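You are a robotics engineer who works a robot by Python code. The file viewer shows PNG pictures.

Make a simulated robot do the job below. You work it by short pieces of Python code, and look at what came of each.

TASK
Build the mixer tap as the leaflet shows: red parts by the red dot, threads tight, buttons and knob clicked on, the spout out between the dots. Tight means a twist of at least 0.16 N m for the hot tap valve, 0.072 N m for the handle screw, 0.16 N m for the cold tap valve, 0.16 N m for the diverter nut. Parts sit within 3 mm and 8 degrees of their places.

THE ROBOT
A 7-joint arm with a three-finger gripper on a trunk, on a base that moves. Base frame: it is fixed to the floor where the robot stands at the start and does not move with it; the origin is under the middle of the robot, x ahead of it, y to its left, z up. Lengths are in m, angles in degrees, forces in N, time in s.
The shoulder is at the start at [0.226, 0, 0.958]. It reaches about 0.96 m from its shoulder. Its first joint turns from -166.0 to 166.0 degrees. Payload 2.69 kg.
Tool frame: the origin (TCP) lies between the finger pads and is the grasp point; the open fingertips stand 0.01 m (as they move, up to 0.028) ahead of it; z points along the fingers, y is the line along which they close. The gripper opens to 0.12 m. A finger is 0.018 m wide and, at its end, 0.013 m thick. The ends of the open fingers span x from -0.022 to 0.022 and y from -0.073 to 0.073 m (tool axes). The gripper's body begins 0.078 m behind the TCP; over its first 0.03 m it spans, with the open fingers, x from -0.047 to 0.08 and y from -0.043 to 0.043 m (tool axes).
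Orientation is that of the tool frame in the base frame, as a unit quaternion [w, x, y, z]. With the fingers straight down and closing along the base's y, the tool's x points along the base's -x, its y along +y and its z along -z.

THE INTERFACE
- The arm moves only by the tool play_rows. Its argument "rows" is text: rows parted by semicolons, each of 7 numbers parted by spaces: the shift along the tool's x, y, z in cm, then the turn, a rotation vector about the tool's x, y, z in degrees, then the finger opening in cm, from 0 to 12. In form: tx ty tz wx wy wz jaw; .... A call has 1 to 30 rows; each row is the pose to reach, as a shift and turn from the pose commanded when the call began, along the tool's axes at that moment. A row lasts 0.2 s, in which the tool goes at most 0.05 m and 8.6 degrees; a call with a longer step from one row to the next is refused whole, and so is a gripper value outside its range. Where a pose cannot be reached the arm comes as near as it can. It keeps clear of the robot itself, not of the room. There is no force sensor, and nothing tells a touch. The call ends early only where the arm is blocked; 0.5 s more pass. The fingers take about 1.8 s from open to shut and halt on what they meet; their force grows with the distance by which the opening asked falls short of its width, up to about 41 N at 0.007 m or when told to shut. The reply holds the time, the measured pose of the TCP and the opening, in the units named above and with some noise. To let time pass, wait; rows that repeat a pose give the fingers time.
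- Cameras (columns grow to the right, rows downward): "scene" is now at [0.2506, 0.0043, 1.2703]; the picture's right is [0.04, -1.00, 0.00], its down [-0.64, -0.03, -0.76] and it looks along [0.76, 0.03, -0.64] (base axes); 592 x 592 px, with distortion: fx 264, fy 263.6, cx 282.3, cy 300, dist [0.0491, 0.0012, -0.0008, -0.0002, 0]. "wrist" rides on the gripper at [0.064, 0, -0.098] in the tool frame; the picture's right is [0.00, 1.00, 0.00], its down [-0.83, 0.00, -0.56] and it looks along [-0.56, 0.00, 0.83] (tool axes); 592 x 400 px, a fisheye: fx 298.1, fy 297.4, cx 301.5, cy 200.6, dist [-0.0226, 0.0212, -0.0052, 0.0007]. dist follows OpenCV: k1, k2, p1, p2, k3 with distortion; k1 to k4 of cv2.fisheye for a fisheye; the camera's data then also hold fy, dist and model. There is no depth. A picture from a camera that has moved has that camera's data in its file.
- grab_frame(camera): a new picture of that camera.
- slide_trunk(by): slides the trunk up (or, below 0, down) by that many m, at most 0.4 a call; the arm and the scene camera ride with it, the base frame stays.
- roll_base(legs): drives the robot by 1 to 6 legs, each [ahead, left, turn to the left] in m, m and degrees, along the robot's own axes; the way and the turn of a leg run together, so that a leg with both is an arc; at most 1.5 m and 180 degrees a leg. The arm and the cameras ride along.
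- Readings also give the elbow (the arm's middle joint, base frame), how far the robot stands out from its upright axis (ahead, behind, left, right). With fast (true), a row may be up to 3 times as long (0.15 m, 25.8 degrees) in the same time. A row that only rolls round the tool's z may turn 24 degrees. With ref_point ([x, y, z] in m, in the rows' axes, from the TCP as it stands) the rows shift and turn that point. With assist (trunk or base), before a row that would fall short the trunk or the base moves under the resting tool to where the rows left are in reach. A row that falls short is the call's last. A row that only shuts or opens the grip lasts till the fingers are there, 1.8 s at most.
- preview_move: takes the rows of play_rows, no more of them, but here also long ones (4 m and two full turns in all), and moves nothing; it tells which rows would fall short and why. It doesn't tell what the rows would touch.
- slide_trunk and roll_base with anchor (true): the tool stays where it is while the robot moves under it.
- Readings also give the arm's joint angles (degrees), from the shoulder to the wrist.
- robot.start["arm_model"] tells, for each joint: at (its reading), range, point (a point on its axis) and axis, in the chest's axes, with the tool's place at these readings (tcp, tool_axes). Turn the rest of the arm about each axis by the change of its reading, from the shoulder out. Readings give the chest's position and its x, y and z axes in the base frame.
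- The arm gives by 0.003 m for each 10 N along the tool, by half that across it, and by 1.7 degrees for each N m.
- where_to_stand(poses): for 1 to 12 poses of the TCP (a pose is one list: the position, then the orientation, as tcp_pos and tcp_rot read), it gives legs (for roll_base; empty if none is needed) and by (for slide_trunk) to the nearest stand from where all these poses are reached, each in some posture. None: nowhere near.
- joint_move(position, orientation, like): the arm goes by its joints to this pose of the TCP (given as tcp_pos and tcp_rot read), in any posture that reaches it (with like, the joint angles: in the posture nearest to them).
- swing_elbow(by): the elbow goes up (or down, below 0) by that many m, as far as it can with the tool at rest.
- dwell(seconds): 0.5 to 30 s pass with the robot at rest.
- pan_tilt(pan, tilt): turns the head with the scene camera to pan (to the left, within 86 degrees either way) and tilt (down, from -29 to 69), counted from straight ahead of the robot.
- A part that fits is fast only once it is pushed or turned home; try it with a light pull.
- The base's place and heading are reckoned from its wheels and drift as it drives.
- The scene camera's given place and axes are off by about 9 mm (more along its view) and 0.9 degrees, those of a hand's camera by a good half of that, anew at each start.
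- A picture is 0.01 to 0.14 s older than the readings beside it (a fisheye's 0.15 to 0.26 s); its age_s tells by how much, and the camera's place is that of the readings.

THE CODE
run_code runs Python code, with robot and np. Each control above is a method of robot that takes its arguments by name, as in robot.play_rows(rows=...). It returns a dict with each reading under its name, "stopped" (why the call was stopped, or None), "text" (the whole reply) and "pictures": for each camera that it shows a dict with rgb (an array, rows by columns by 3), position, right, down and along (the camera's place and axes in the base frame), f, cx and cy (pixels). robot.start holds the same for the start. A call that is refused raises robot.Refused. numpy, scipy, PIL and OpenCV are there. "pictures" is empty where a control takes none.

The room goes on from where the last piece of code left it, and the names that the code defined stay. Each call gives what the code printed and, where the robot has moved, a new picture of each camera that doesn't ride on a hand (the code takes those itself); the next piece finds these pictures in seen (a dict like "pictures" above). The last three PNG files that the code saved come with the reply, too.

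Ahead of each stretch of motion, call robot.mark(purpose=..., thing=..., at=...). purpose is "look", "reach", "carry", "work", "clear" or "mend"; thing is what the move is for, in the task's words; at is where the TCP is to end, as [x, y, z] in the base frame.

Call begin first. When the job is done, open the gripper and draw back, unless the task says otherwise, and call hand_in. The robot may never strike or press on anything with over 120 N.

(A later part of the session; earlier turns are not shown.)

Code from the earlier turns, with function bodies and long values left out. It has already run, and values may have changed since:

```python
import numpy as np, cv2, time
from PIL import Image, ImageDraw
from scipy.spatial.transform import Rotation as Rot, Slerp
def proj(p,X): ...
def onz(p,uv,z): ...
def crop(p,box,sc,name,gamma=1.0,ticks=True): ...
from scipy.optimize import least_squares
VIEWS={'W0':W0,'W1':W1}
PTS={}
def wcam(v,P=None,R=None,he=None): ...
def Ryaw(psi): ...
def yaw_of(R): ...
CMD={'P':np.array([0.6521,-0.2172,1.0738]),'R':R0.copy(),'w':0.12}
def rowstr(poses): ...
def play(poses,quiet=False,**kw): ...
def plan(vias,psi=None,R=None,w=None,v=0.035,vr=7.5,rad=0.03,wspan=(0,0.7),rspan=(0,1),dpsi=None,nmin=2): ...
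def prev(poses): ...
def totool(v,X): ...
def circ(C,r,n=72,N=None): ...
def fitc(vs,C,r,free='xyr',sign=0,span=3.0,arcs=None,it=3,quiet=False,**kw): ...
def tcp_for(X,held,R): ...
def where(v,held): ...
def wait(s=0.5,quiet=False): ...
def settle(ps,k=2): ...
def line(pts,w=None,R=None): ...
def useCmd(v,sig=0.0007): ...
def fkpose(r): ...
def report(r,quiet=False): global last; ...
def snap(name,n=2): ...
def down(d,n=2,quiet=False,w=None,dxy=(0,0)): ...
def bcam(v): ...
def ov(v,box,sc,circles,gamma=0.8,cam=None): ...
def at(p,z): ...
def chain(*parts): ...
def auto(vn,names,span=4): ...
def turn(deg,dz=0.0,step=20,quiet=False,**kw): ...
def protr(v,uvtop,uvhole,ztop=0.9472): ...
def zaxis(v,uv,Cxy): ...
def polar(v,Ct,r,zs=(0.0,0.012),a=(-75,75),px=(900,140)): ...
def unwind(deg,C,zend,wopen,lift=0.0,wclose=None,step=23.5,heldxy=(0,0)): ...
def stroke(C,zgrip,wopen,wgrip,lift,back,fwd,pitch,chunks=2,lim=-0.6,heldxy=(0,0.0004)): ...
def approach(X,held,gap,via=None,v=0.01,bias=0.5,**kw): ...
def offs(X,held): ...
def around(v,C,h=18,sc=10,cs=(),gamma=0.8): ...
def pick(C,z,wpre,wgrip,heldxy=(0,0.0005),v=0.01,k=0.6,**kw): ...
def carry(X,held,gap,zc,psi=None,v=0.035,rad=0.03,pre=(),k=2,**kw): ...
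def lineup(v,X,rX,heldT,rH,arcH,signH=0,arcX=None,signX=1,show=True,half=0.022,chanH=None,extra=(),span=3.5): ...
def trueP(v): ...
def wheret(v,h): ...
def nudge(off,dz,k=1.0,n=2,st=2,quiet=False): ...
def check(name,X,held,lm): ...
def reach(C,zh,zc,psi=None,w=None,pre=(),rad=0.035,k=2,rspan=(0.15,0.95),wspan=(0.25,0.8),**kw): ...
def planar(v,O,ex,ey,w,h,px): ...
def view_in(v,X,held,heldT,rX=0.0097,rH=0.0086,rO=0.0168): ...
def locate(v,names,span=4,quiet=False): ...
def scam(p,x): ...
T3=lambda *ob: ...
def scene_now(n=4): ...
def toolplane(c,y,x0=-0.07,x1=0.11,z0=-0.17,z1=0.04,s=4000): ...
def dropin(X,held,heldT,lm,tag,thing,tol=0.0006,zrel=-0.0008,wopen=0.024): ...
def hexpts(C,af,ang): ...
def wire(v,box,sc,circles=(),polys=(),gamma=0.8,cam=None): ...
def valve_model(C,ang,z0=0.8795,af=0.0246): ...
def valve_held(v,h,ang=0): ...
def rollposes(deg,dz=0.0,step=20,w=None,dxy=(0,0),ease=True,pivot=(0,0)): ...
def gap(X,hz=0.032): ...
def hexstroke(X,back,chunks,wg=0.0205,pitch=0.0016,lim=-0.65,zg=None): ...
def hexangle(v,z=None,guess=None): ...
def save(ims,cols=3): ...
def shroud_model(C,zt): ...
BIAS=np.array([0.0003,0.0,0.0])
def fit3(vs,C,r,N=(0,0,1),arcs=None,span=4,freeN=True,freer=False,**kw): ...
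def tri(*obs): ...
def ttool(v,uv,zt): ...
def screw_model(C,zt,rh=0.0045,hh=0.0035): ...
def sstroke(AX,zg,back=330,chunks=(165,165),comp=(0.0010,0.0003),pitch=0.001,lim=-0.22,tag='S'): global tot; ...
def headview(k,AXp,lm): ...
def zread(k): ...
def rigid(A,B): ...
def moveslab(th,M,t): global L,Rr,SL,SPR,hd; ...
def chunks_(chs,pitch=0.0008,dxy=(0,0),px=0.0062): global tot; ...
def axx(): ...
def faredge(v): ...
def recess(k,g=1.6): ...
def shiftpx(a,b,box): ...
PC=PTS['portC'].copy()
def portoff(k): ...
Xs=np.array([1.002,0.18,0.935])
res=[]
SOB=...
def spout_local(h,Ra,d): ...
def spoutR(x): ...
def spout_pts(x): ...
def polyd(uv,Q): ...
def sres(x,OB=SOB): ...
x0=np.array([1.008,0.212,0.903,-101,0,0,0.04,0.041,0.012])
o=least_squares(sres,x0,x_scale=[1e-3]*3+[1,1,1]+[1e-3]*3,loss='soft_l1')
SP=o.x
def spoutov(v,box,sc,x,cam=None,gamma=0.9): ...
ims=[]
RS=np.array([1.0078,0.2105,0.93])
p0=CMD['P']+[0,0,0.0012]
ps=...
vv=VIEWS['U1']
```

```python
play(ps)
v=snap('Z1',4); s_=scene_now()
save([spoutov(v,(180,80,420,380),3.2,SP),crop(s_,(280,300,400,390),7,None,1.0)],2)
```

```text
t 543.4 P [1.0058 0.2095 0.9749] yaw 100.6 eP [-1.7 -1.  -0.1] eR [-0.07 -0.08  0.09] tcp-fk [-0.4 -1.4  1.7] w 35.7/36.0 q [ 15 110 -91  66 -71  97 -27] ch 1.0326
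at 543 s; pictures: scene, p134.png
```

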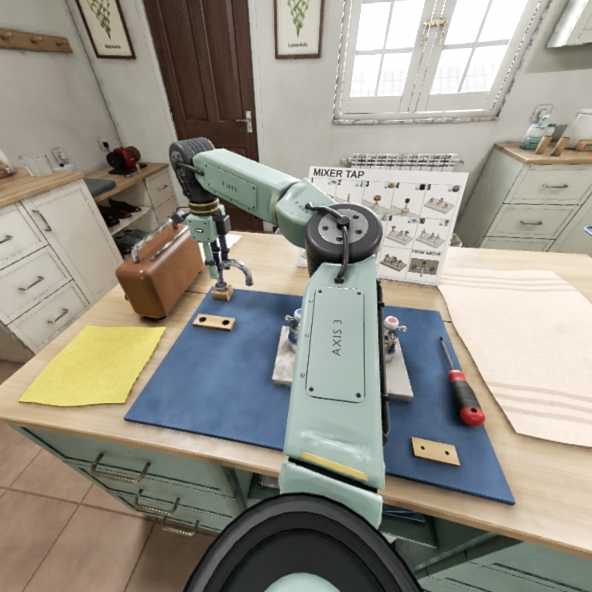

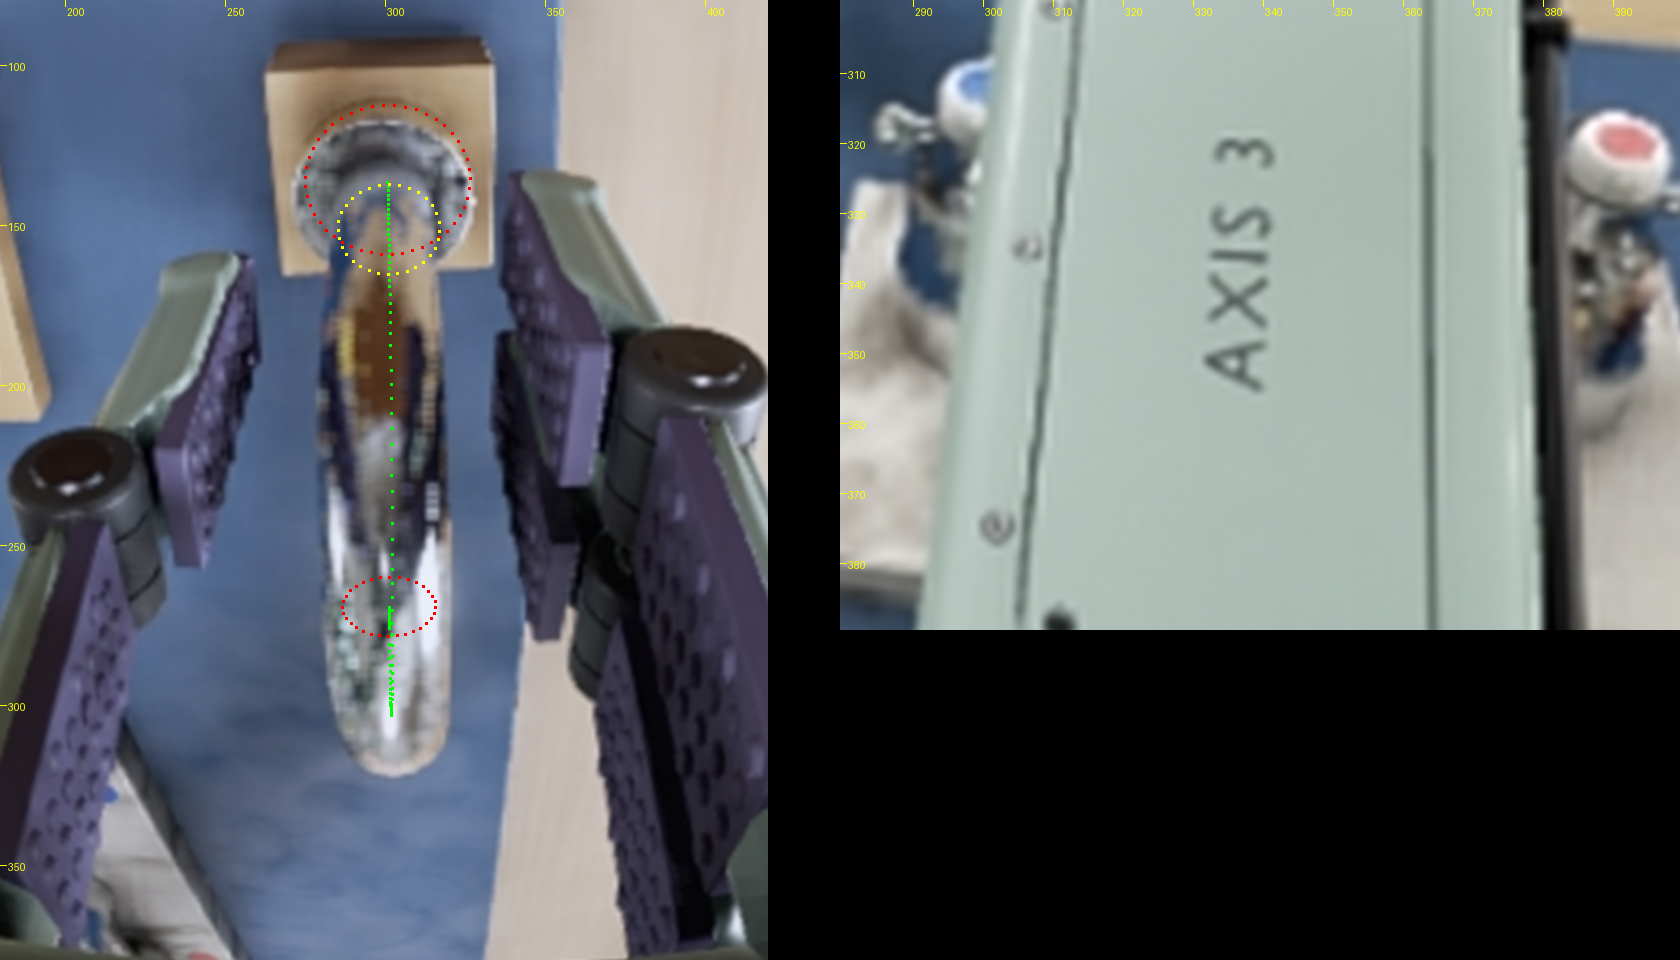

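```python
SOB2={k:dict(v_) for k,v_ in SOB.items()}
for k in SOB2: SOB2[k].pop('fl')
SOB2['Z1']=dict(cl=[(299.7,165),(299.2,200),(299.7,240),(301,280),(302,310)])
SOB2['V2']=dict(cl=[(527,245),(548,282),(558,315),(550,352)])
SOB2['V1']=dict(cl=[(498,205),(520,240),(528,270),(515,312),(480,340)])
FL={'Z1':[(299.7,117),(271.3,143),(328,143),(280,124),(319.5,124),(277,160),(322.5,160)],
 'V2':[(538,208),(528,198.7),(493,243),(497,248),(505,215),(536,228)],
 'V1':[(510.5,178),(500,166.5),(468,207),(473,213),(478,182)],
 'U2':[(286.5,297),(248,273.5),(272,280),(275,310)],
 'U1':[(283.3,265),(257,242),(276,252),(277,276),(235,256)],
 'G1':[(228,40.5),(257,62),(246,46),(210,48)]}
def sres2(x):
    o=list(sres(x[:9],SOB2)); Rm=spoutR(x)
    for k,us in FL.items():
        Q=proj(bcam(VIEWS[k]),circ(x[:3],x[9],90,Rm[:,2])); Q=np.r_[Q,Q[:1]]; o+=[polyd(np.array(u),Q)*1.5 for u in us]
    return np.array(o)
o=least_squares(sres2,np.r_[SP,0.017],x_scale=[1e-3]*3+[1,1,1]+[1e-3]*4,loss='soft_l1'); SP2=o.x; print(SP2.round(4)); print(o.fun.round(1))
def spoutov(v,box,sc,x,cam=None,gamma=0.9):
    c=cam or bcam(v); im=crop(v,box,sc,None,gamma); d=ImageDraw.Draw(im); Rm=spoutR(x)
    for Pw,col in [(spout_pts(x),'lime'),(circ(x[:3],x[9],48,Rm[:,2]),'red'),(circ(x[:3]+Rm[:,2]*0.02,0.0088,32,Rm[:,2]),'yellow'),(circ(spout_pts(x)[-1],0.0098,32,Rm[:,2]),'red')]:
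        for u in proj(c,Pw): a,b=(u[0]-int(box[0])+.5)*sc-.5,(u[1]-int(box[1])+.5)*sc-.5; d.rectangle([a-1,b-1,a,b],fill=col)
    return im
save([spoutov(VIEWS['Z1'],(240,80,360,200),5,SP2),spoutov(VIEWS['V2'],(460,170,580,290),5,SP2),spoutov(VIEWS['U1'],(200,200,320,320),5,SP2)],3)
```

```text
[  1.0067   0.2097   0.9068 -99.7135  -0.4997  -0.093    0.0341   0.0403   0.0086   0.017 ]
[ -0.4  -0.5  -2.5  -0.8  -2.9  -1.7   1.1   2.2  -1.2   1.1  -2.2  -1.8   0.7   0.4   0.9  -0.   -0.8   1.    0.9  -1.4  -1.6  -0.4   0.8   1.7  -0.2  -0.
   0.4  -2.   -1.3  -0.9  -0.4   0.1   0.   -0.3   0.2   2.8   6.5   2.5   0.3   2.6   5.8   1.3  -2.3  -2.7  -1.6  -0.5   0.1  -1.2  -0.5   1.8   2.5  -0.9
   2.2  -1.7  -0.6  -4.    2.3   0.2   2.6   1.7   2.1  -5.    3.7   1.9   2.4  -1.5   0.1   1.   -0.8  -1.  -13.4   0.5  -2.7  -1.8   2.5]
at 543 s; pictures: p135.png
```

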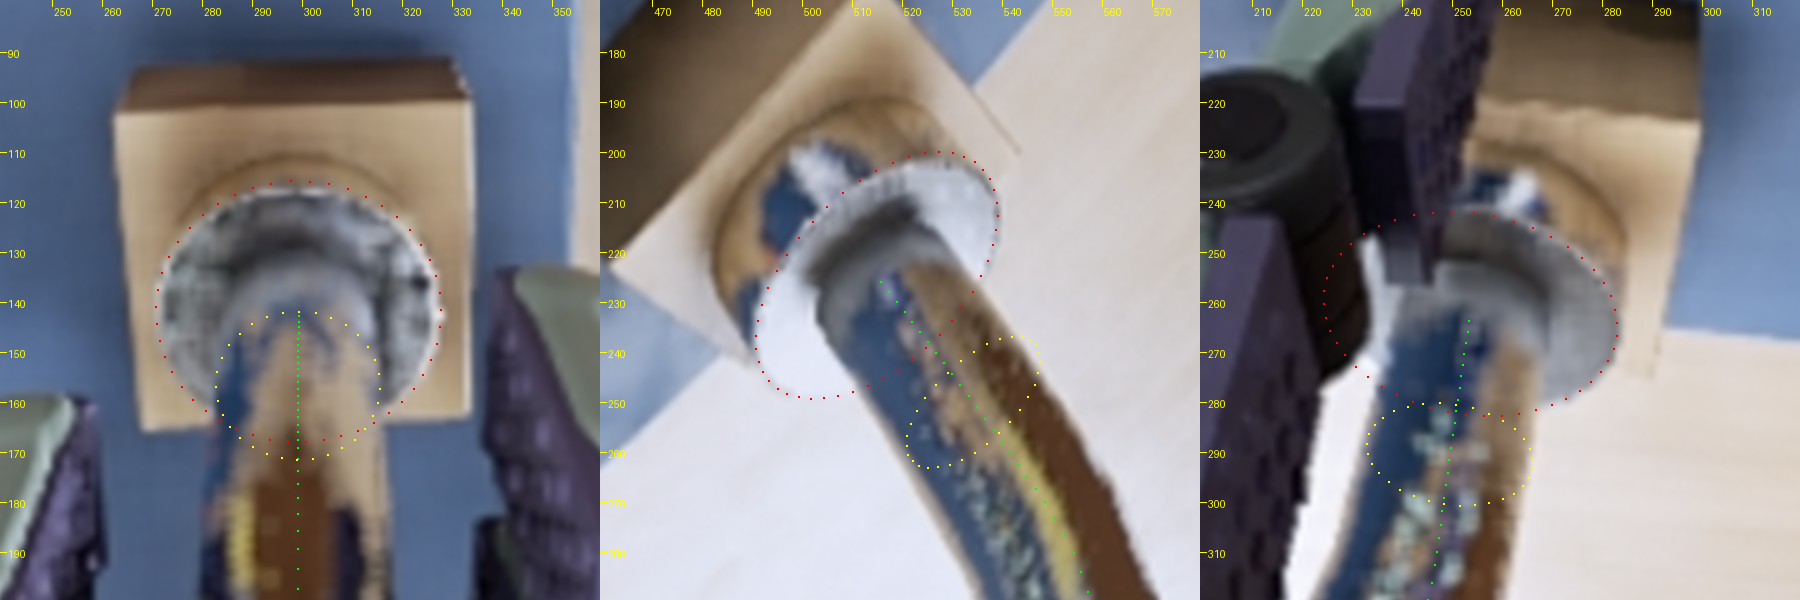

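```python
v=VIEWS['Z1']; Cf,rf=fitc([v],np.array([1.0067,0.2092,0.907]),0.017,'xyr',span=3,arcs=[[(79.5-115,79.5+115)]]); print(totool(v,Cf)*1000)
C=np.array([1.0067,0.2088,0.93])
r=pick(C,0.9462,0.028,0.009,heldxy=(0,0.0005),k=0.5,v=0.012,psi=100)
v=snap('Z2',4)
save([crop(v,(220,90,380,390),3.2,None,0.9),crop(v,(250,105,350,205),9,None,0.9)],2)
```

```text
fit C [1.0064 0.2096 0.907 ] r 16.04 n 46 med px 0.41
[ 0.3275  0.4502 67.8574]
t 545.5 P [1.0058 0.2089 0.9446] yaw 100.0 eP [-1.2 -0.5 -1.7] eR [-0.17 -0.05  0.03] tcp-fk [ 0.4 -0.6  1.3] w 17.1/9.0 q [ 16 108 -92  69 -72  94 -27] ch 1.0326
at 546 s; pictures: scene, p136.png
```

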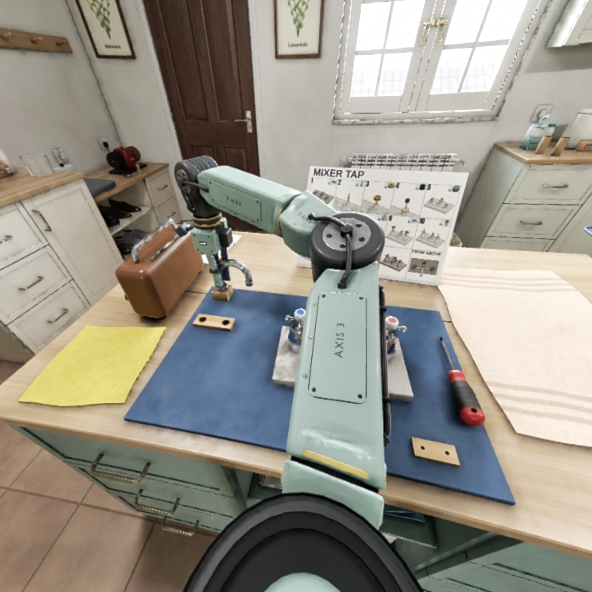

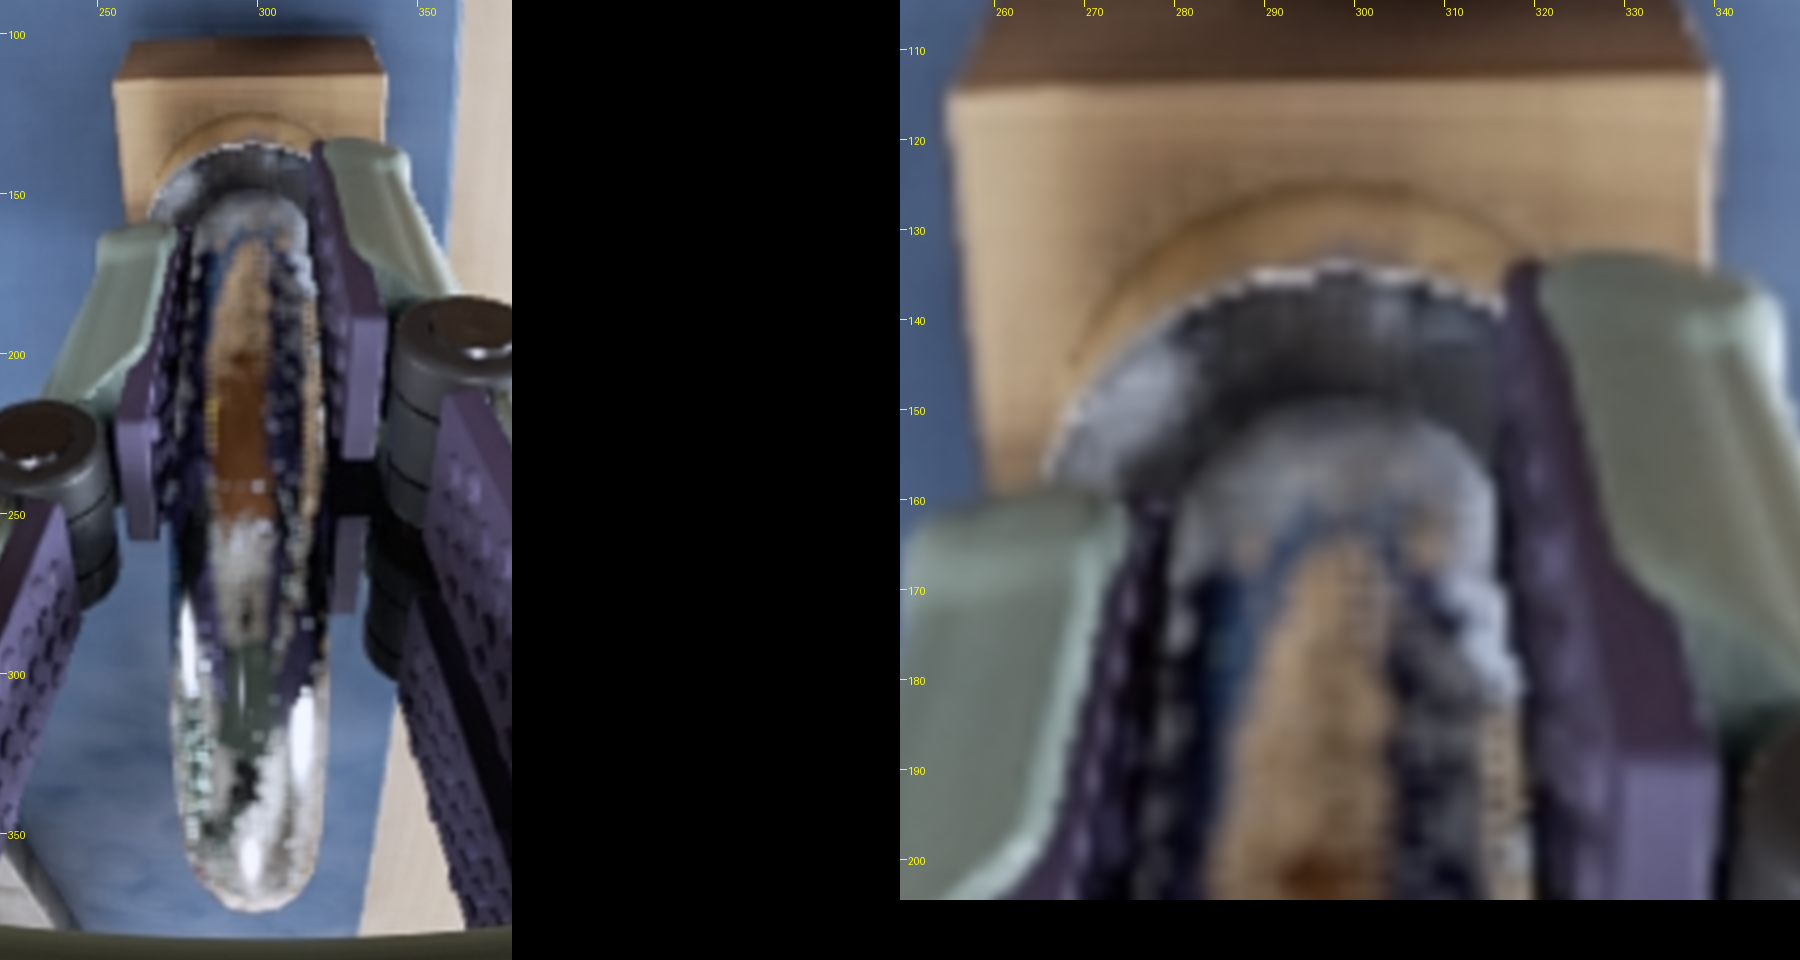

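```python
robot.mark(purpose='carry',thing='spout',at=[0.810,-0.086,0.970])
p0=CMD['P']+[-0.0003,-0.0002,0]
play(settle(plan([p0+[0,0,0.055]],v=0.016),1))
v=snap('Z3',4); s_=scene_now(6)
save([crop(v,(240,80,360,220),6,None,0.9),crop(s_,(195,225,265,310),10,None,1.0)],2)
```

```text
t 546.9 P [1.0056 0.2093 1.0001] yaw 100.0 eP [-1.1  0.1 -1.2] eR [-0.15 -0.03  0.04] tcp-fk [-0.6 -0.1  1.4] w 17.1/9.0 q [ 14 112 -90  64 -70  99 -29] ch 1.0326
at 547 s; pictures: scene, p137.png
```

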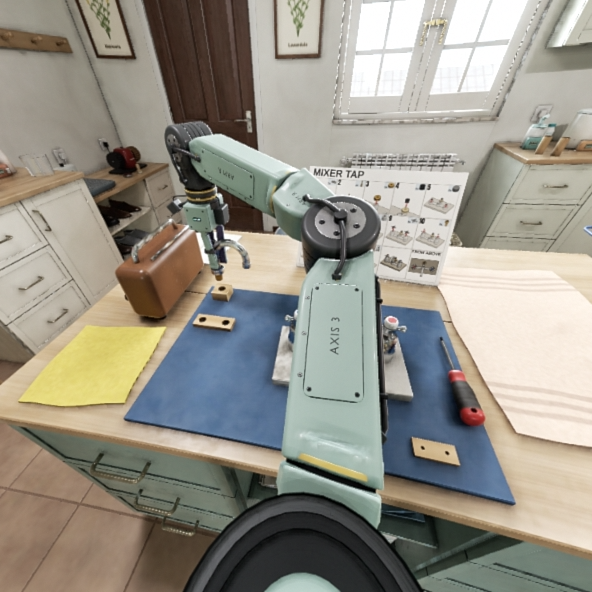

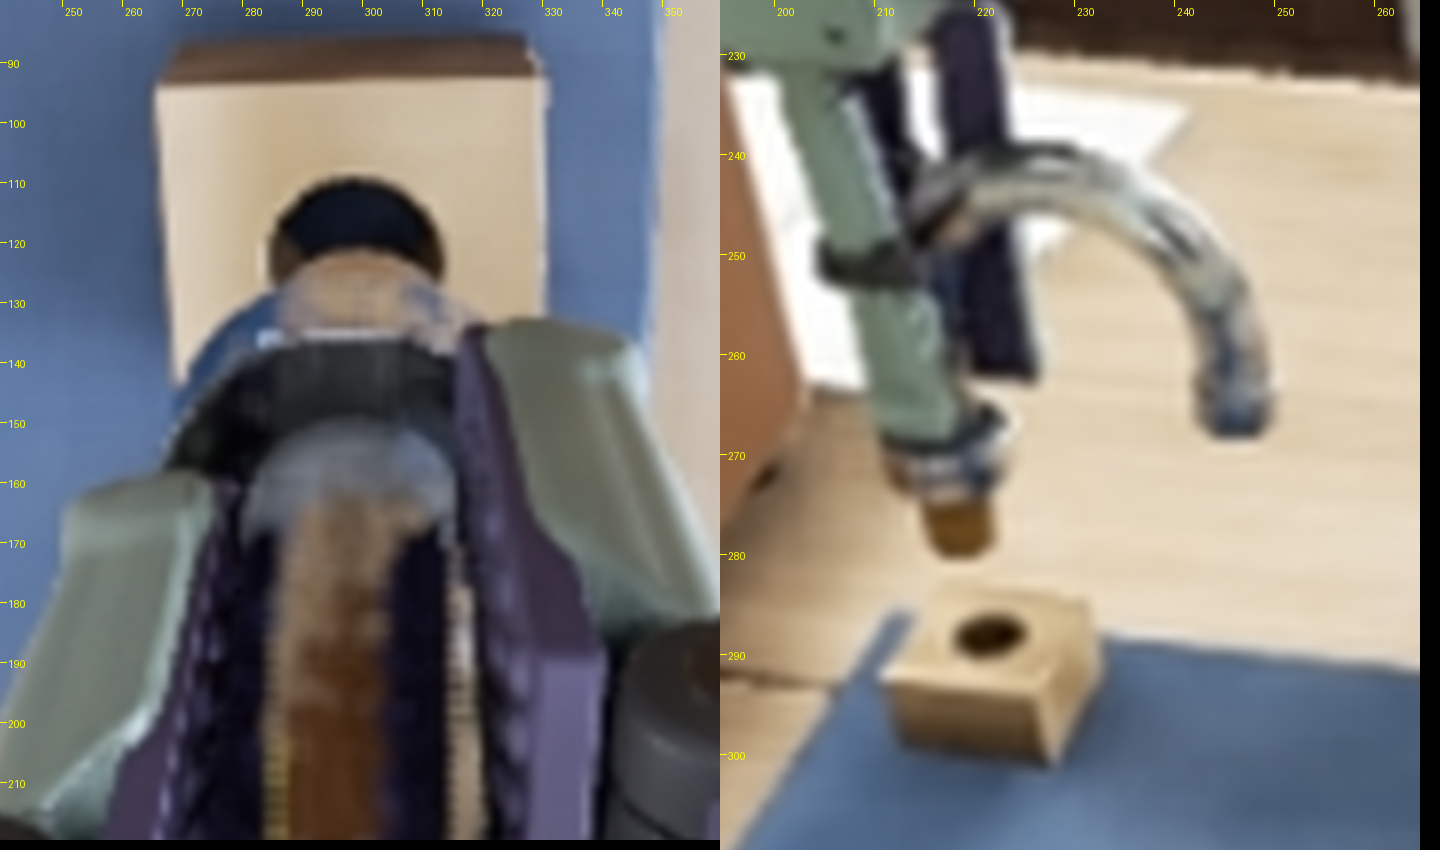

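```python
v=VIEWS['Z3']
def T(v,h): return where(v,np.array(h)*1e-3)
Cf,rf=fitc([v],T(v,(0,0.4,37.6)),0.016,'xy',span=3,arcs=[[(80-70,80+35)]]); print('collar top',totool(v,Cf)*1000)
for nm,uv,z,r_ in [('collar top near',(298,135.6),37.6,16),('collar bottom near',(283,128.3),49,0),('tip near',(298.3,120.6),74,10)]:
    q=ttool(v,uv,z*1e-3)[0]*1000; print(nm,q,'centre x',q[0]-r_)
def spm(v,x0=-0.7,y0=0.4,L_=25,tilt=0):
    f=lambda z:T(v,(x0+np.tan(np.radians(tilt))*(z-37.6),y0,z))
    return [(f(37.6),0.016,'red'),(f(49),0.016,'cyan'),(f(49+L_),0.0098,'lime')]
save([ov(v,(255,105,345,185),9,spm(v),0.9,cam=wcam(v)),ov(s_,(203,255,238,295),18,spm(v)+[(np.array([1.0067,0.2092,0.8956]),0.0105,'yellow')],1.0,cam=s_)],2)
```

```text
fit C [1.006  0.2105 0.9625] r 16.00 n 20 med px 0.53
collar top [ 1.2354  0.0494 37.5985]
collar top near [17.201   0.1695 37.6   ] centre x 1.2009563330445943
collar bottom near [16.8303 -7.6423 49.    ] centre x 16.830276037016603
tip near [12.6359 -0.0027 74.    ] centre x 2.6359442166166236
at 547 s; pictures: p138.png
```

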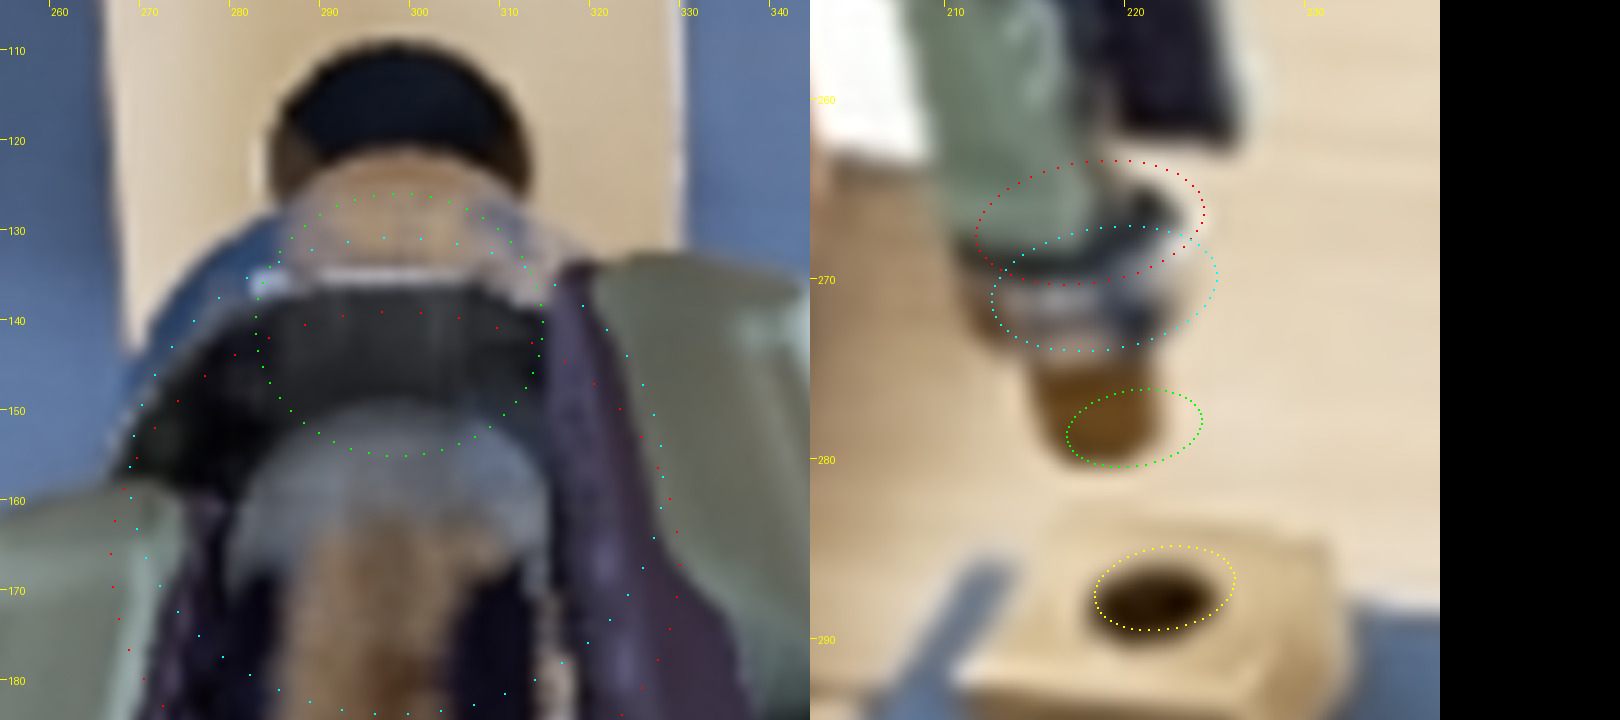

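```python
tipS=np.array([0.0028,0.0002,0.073]); colS=np.array([0.0012,0.0002,0.0376])
RSP=Ryaw(5.3)@Rot.from_euler('y',-2.5,degrees=True).as_matrix()
P=tcp_for(at(PC,0.929+0.0045),tipS,RSP)-BIAS+[0.0008,0,0]
ps=settle(plan([np.array([0.985,0.17,1.055]),np.array([0.875,-0.045,1.06]),at(P,1.05),P],R=RSP,rad=0.035,v=0.03,rspan=(0.05,0.85)),2)
print(np.array([np.r_[p[0],yaw_of(p[1])] for p in ps]).round(3)[::2])
play(ps)
v=snap('Z4',4); s_=scene_now(6)
save([wire(v,(0,0,592,400),1.5,[(PTS['reddot'],0.008),(PTS['bluedot'],0.008),(PC,0.0104)],[[PTS[k] for k in ['slabNR','slabFR','slabFL','slabNL','slabNR']]]),ov(v,(255,95,345,185),6.6,[(PC,0.0107),(at(PC,0.928),0.018,'red')],0.9)],2)
```

```text
[[  1.006   0.208   1.003 100.   ]
 [  1.002   0.2     1.014  97.721]
 [  0.992   0.182   1.037  90.13 ]
 [  0.973   0.147   1.055  77.285]
 [  0.95    0.101   1.057  62.581]
 [  0.926   0.055   1.058  47.877]
 [  0.903   0.009   1.059  33.171]
 [  0.877  -0.035   1.059  19.091]
 [  0.839  -0.068   1.055   9.632]
 [  0.814  -0.084   1.036   5.502]
 [  0.81   -0.086   1.014   5.3  ]
 [  0.81   -0.086   1.007   5.3  ]
 [  0.81   -0.086   1.007   5.3  ]]
t 551.9 P [ 0.8087 -0.0856  1.006 ] yaw 5.6 eP [-1.4  0.8 -0.6] eR [0.06 0.17 0.27] tcp-fk [-0.3 -1.3  0.5] w 17.1/9.0 q [  76  107  -66  117  -66  101 -127] ch 1.0328
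at 552 s; pictures: scene, p139.png
```

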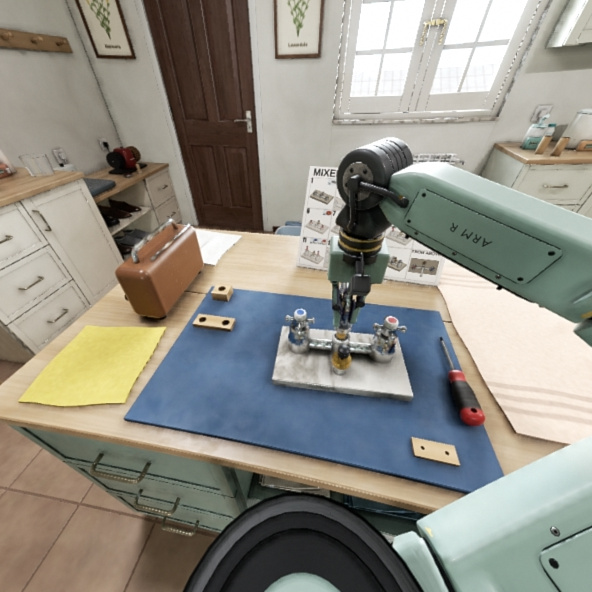

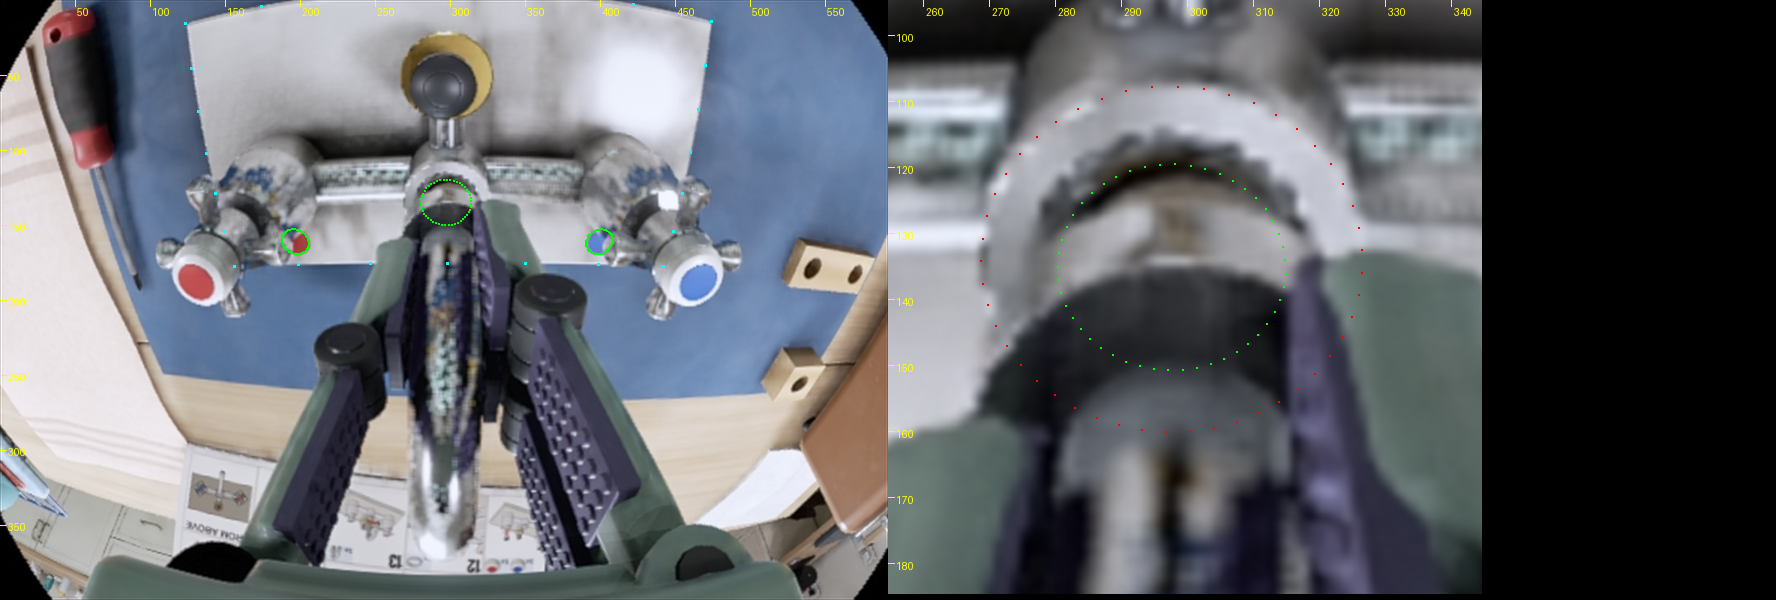

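```python
p0=CMD['P'].copy(); d=np.array([0.0004,-0.0004,0])
r=play(settle(line([p0+d+[0,0,-0.002],p0+d+[0,0,-0.0045],p0+d+[0,0,-0.007]]),2))
v=snap('Z5',4)
save([crop(VIEWS['Z4'],(260,100,340,170),9,None,0.8),ov(v,(260,100,340,170),9,[(PC,0.0107)],0.8)],2)
```

```text
t 553.0 P [ 0.8089 -0.0867  0.9989] yaw 5.6 eP [-1.6  0.2 -0.7] eR [0.25 0.17 0.29] tcp-fk [ 0.2 -0.2  0.8] w 17.1/9.0 q [  76  106  -67  118  -66  100 -127] ch 1.0328
at 553 s; pictures: scene, p140.png
```

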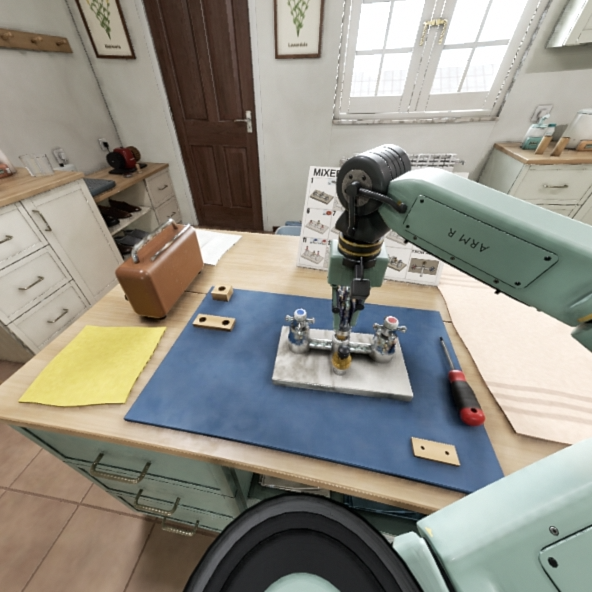

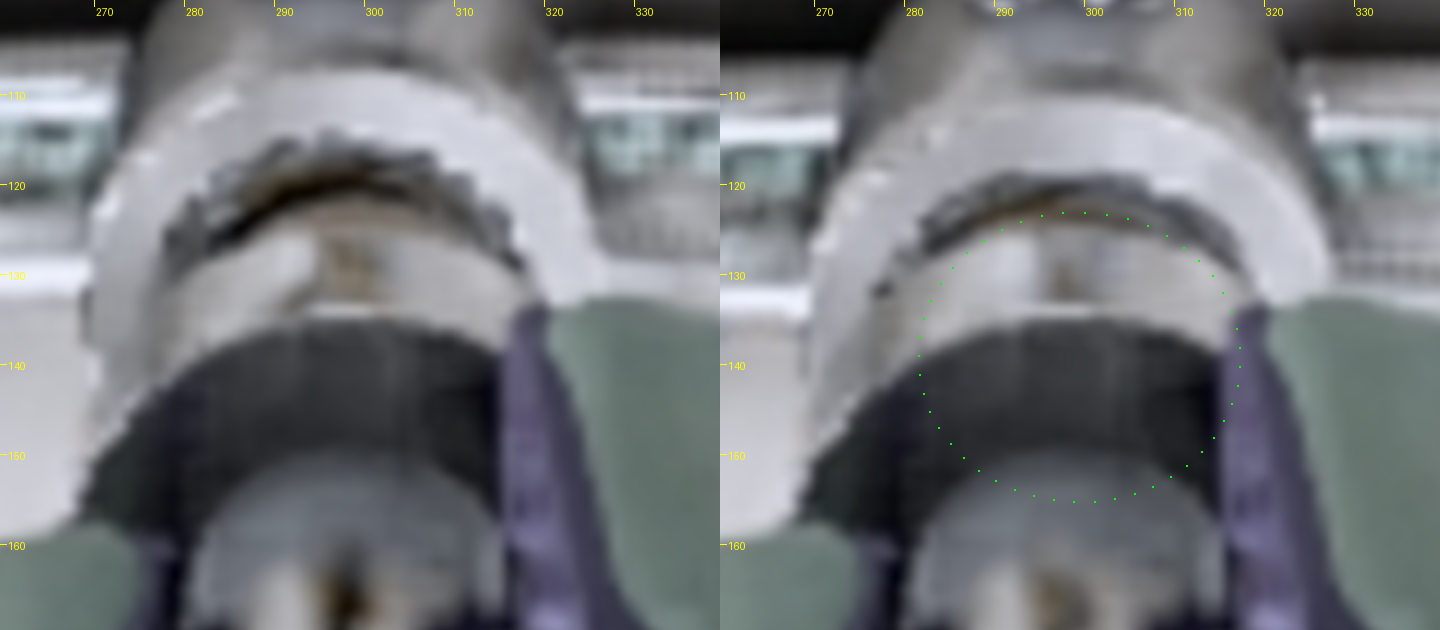

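```python
for i,dz in enumerate((0.005,0.007,0.006,0.004)):
    r=down(dz,n=3 if dz>0.005 else 2)
    print('   collar bottom z %.4f'%(r['P'][2]-0.049))
    if r['eP'][2]>2.2: break
wait(0.5); v=snap('Z6',4); s_=scene_now(4)
save([ov(v,(255,100,345,190),8,[(at(PC,0.928),0.018,'red')],0.8),crop(s_,(320,305,365,365),12,None,1.0)],2)
```

```text
t 553.7 P [ 0.8093 -0.0862  0.9948] yaw 5.5 eP [-1.2  0.6  0.3] eR [0.09 0.15 0.19] tcp-fk [ 0.1 -0.7  0.1] w 17.1/9.0 q [  76  106  -68  118  -67  100 -128] ch 1.0326
   collar bottom z 0.9458
t 554.8 P [ 0.8094 -0.0874  0.9875] yaw 5.5 eP [-1.  -0.6 -0.1] eR [0.09 0.12 0.18] tcp-fk [ 0.4 -1.1  0.5] w 17.1/9.0 q [  76  106  -68  118  -67   99 -128] ch 1.0326
   collar bottom z 0.9385
t 555.9 P [ 0.8091 -0.0873  0.9818] yaw 5.5 eP [-1.3 -0.5  0.3] eR [-0.04  0.16  0.15] tcp-fk [-0.6 -0.7 -0.3] w 17.1/9.0 q [  76  105  -69  119  -68   99 -127] ch 1.0326
   collar bottom z 0.9328
t 556.5 P [ 0.809  -0.0867  0.9805] yaw 5.5 eP [-1.5  0.1  2.9] eR [0.33 0.05 0.17] tcp-fk [-0.2 -2.   2.2] w 17.1/9.0 q [  76  105  -69  119  -68   99 -127] ch 1.0328
   collar bottom z 0.9315
t 557.0 P [ 0.809  -0.0872  0.981 ] yaw 5.6 eP [-1.5 -0.3  3.4] eR [ 0.3  -0.04  0.24] tcp-fk [-0.2 -1.5  1.7] w 17.1/9.0 q [  76  105  -69  119  -68   99 -127] ch 1.0327
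at 557 s; pictures: scene, p141.png
```

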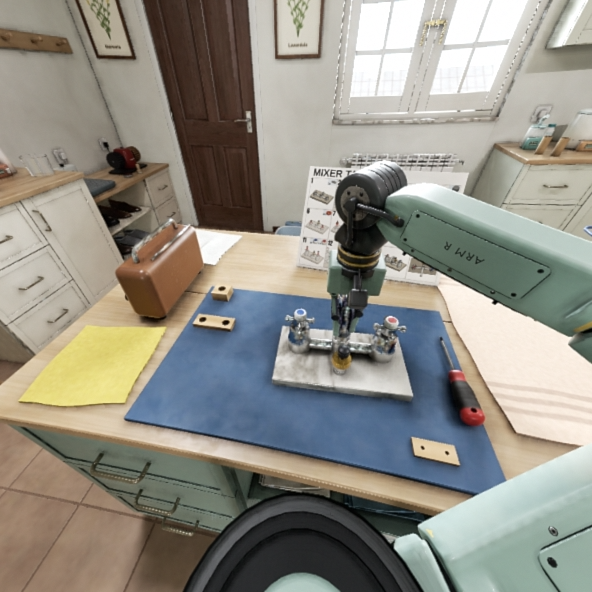

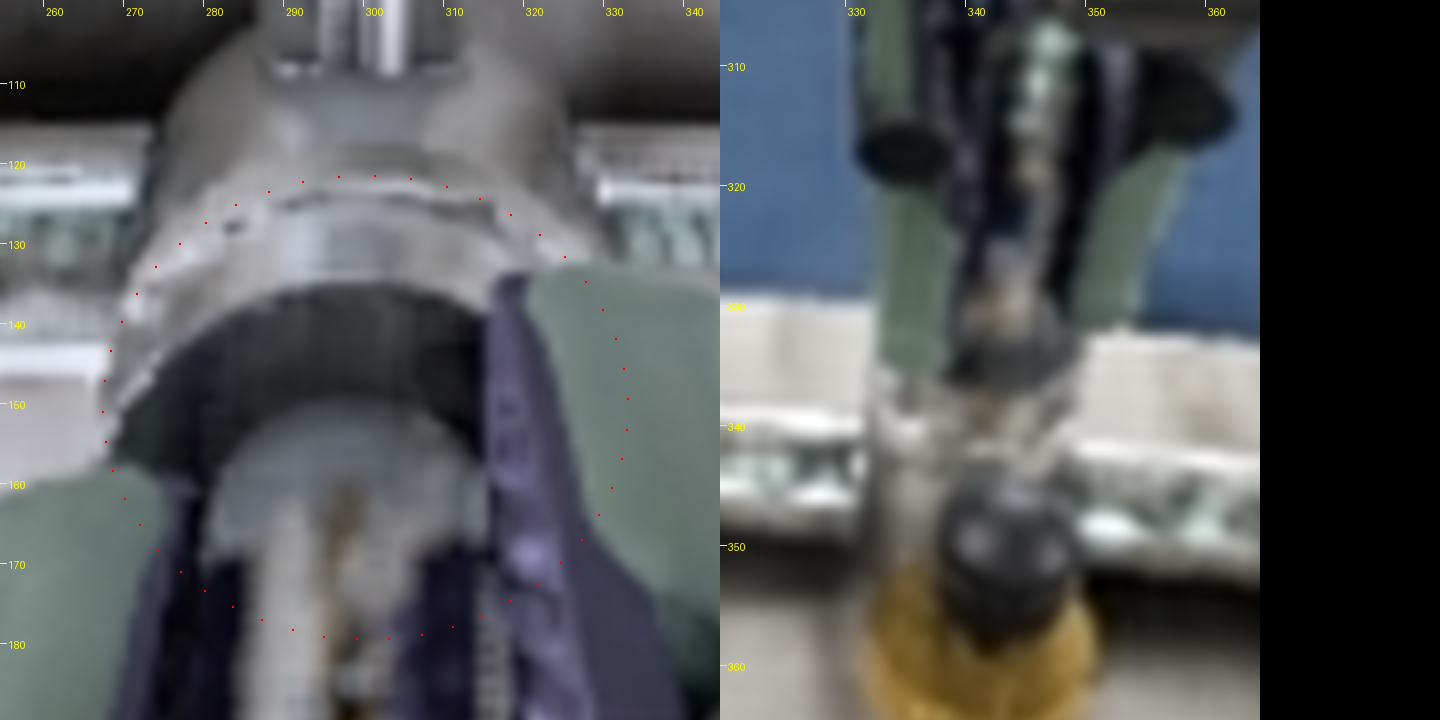

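```python
robot.mark(purpose='work',thing='spout',at=[0.810,-0.086,0.977])
ims=[crop(VIEWS['Z6'],(260,105,340,175),7,None,0.8)]
for i in range(2):
    r=play(settle(line([CMD['P']+[0.0001,0,-0.0014],CMD['P']+[0.0002,0,-0.0028]]),2))
    v=snap('Z7%d'%i,3); print('   body shift px',shiftpx(VIEWS['Z6'],v,(225,100,270,150)),shiftpx(VIEWS['Z6'],v,(265,20,335,85)),' in-hand',shiftpx(VIEWS['Z6'],v,(283,130,313,165)))
    ims.append(crop(v,(260,105,340,175),7,None,0.8))
save(ims,3)
```

```text
t 557.9 P [ 0.8097 -0.0873  0.9809] yaw 5.6 eP [-0.9 -0.5  6.1] eR [ 0.35 -0.04  0.28] tcp-fk [-0.9 -1.4  1.8] w 17.1/9.0 q [  76  105  -69  119  -68   99 -127] ch 1.0329
   body shift px [ 0.093  -0.0863] [-0.0171  0.0096]  in-hand [0.011  0.0214]
t 558.8 P [ 0.8094 -0.0874  0.9798] yaw 5.5 eP [-1.4 -0.5  7.9] eR [0.39 0.02 0.23] tcp-fk [-0.7 -1.2  2.8] w 17.1/9.0 q [  76  105  -69  119  -68   99 -127] ch 1.0330
   body shift px [ 0.0781 -0.17  ] [-0.1544  0.1018]  in-hand [0.0806 0.0513]
at 559 s; pictures: scene, p142.png
```

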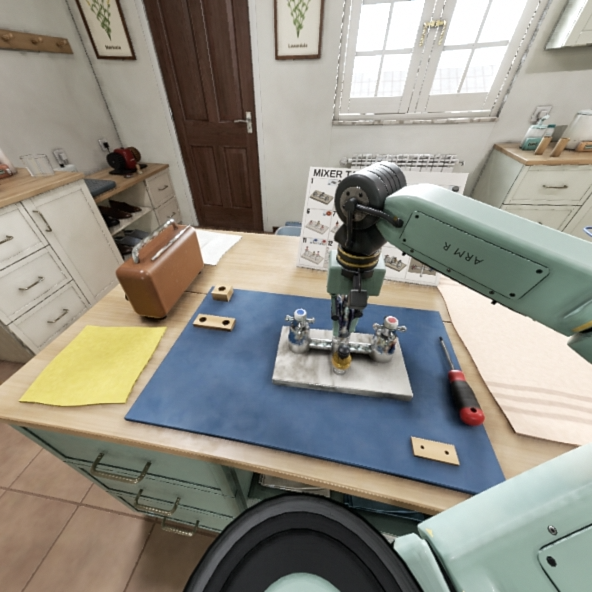

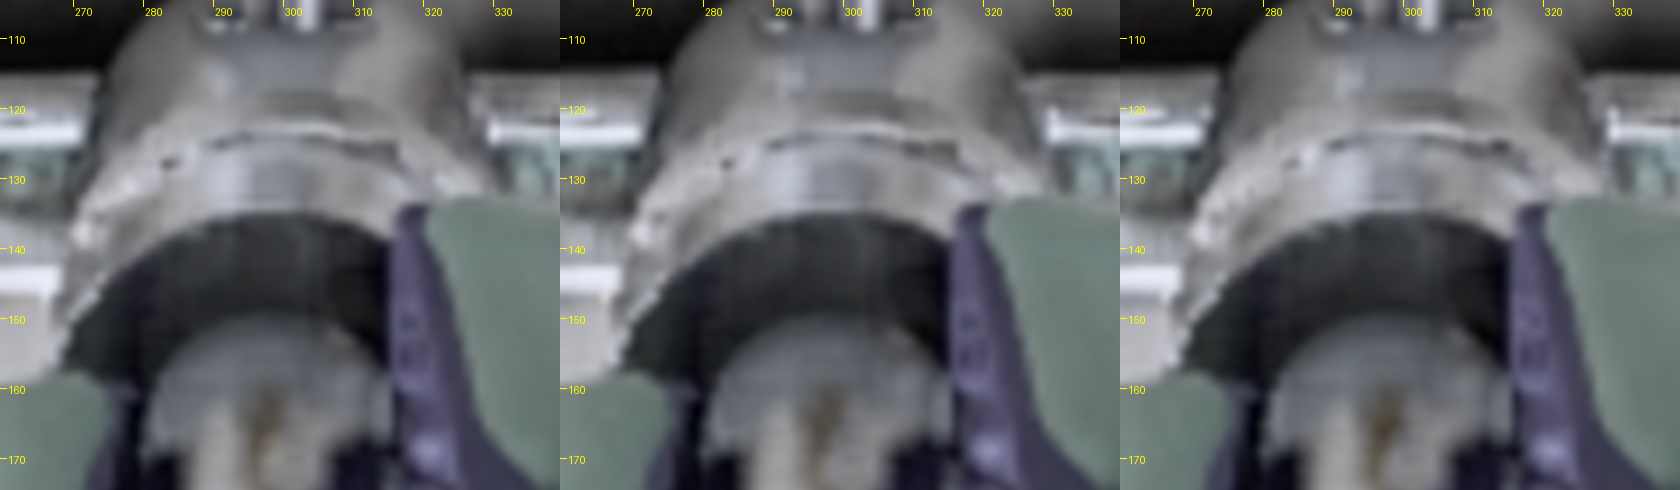

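```python
for k in ['Z1','Z2','Z3','Z4','Z6','Z71','Y7','Y2']: print(k,VIEWS[k]['tcpP'],VIEWS[k]['P'])
ims=[crop(VIEWS['V2'],(435,155,545,265),6,None,0.9),crop(VIEWS['U2'],(235,195,315,275),8.25,None,0.9),crop(VIEWS['Z6'],(515,240,575,300),11,None,0.9),
crop(VIEWS['U3'],(450,230,510,290),11,None,0.9),crop(VIEWS['Z2'],(245,90,355,200),6,None,0.9),crop(VIEWS['V1'],(420,115,530,225),6,None,0.9)]
save(ims,3)
```

```text
Z1 [1.0054 0.2081 0.9766] [1.0058 0.2095 0.9749]
Z2 [1.0062 0.2083 0.9459] [1.0058 0.2089 0.9446]
Z3 [1.005  0.2092 1.0015] [1.0056 0.2093 1.0001]
Z4 [ 0.8084 -0.0869  1.0065] [ 0.8087 -0.0856  1.006 ]
Z6 [ 0.8088 -0.0887  0.9827] [ 0.809  -0.0872  0.981 ]
Z71 [ 0.8087 -0.0886  0.9826] [ 0.8094 -0.0874  0.9798]
Y7 [ 0.808  -0.0874  0.9547] [ 0.8088 -0.0859  0.953 ]
Y2 [ 0.9777 -0.0559  0.9005] [ 0.9767 -0.055   0.9001]
at 559 s; pictures: p143.png
```

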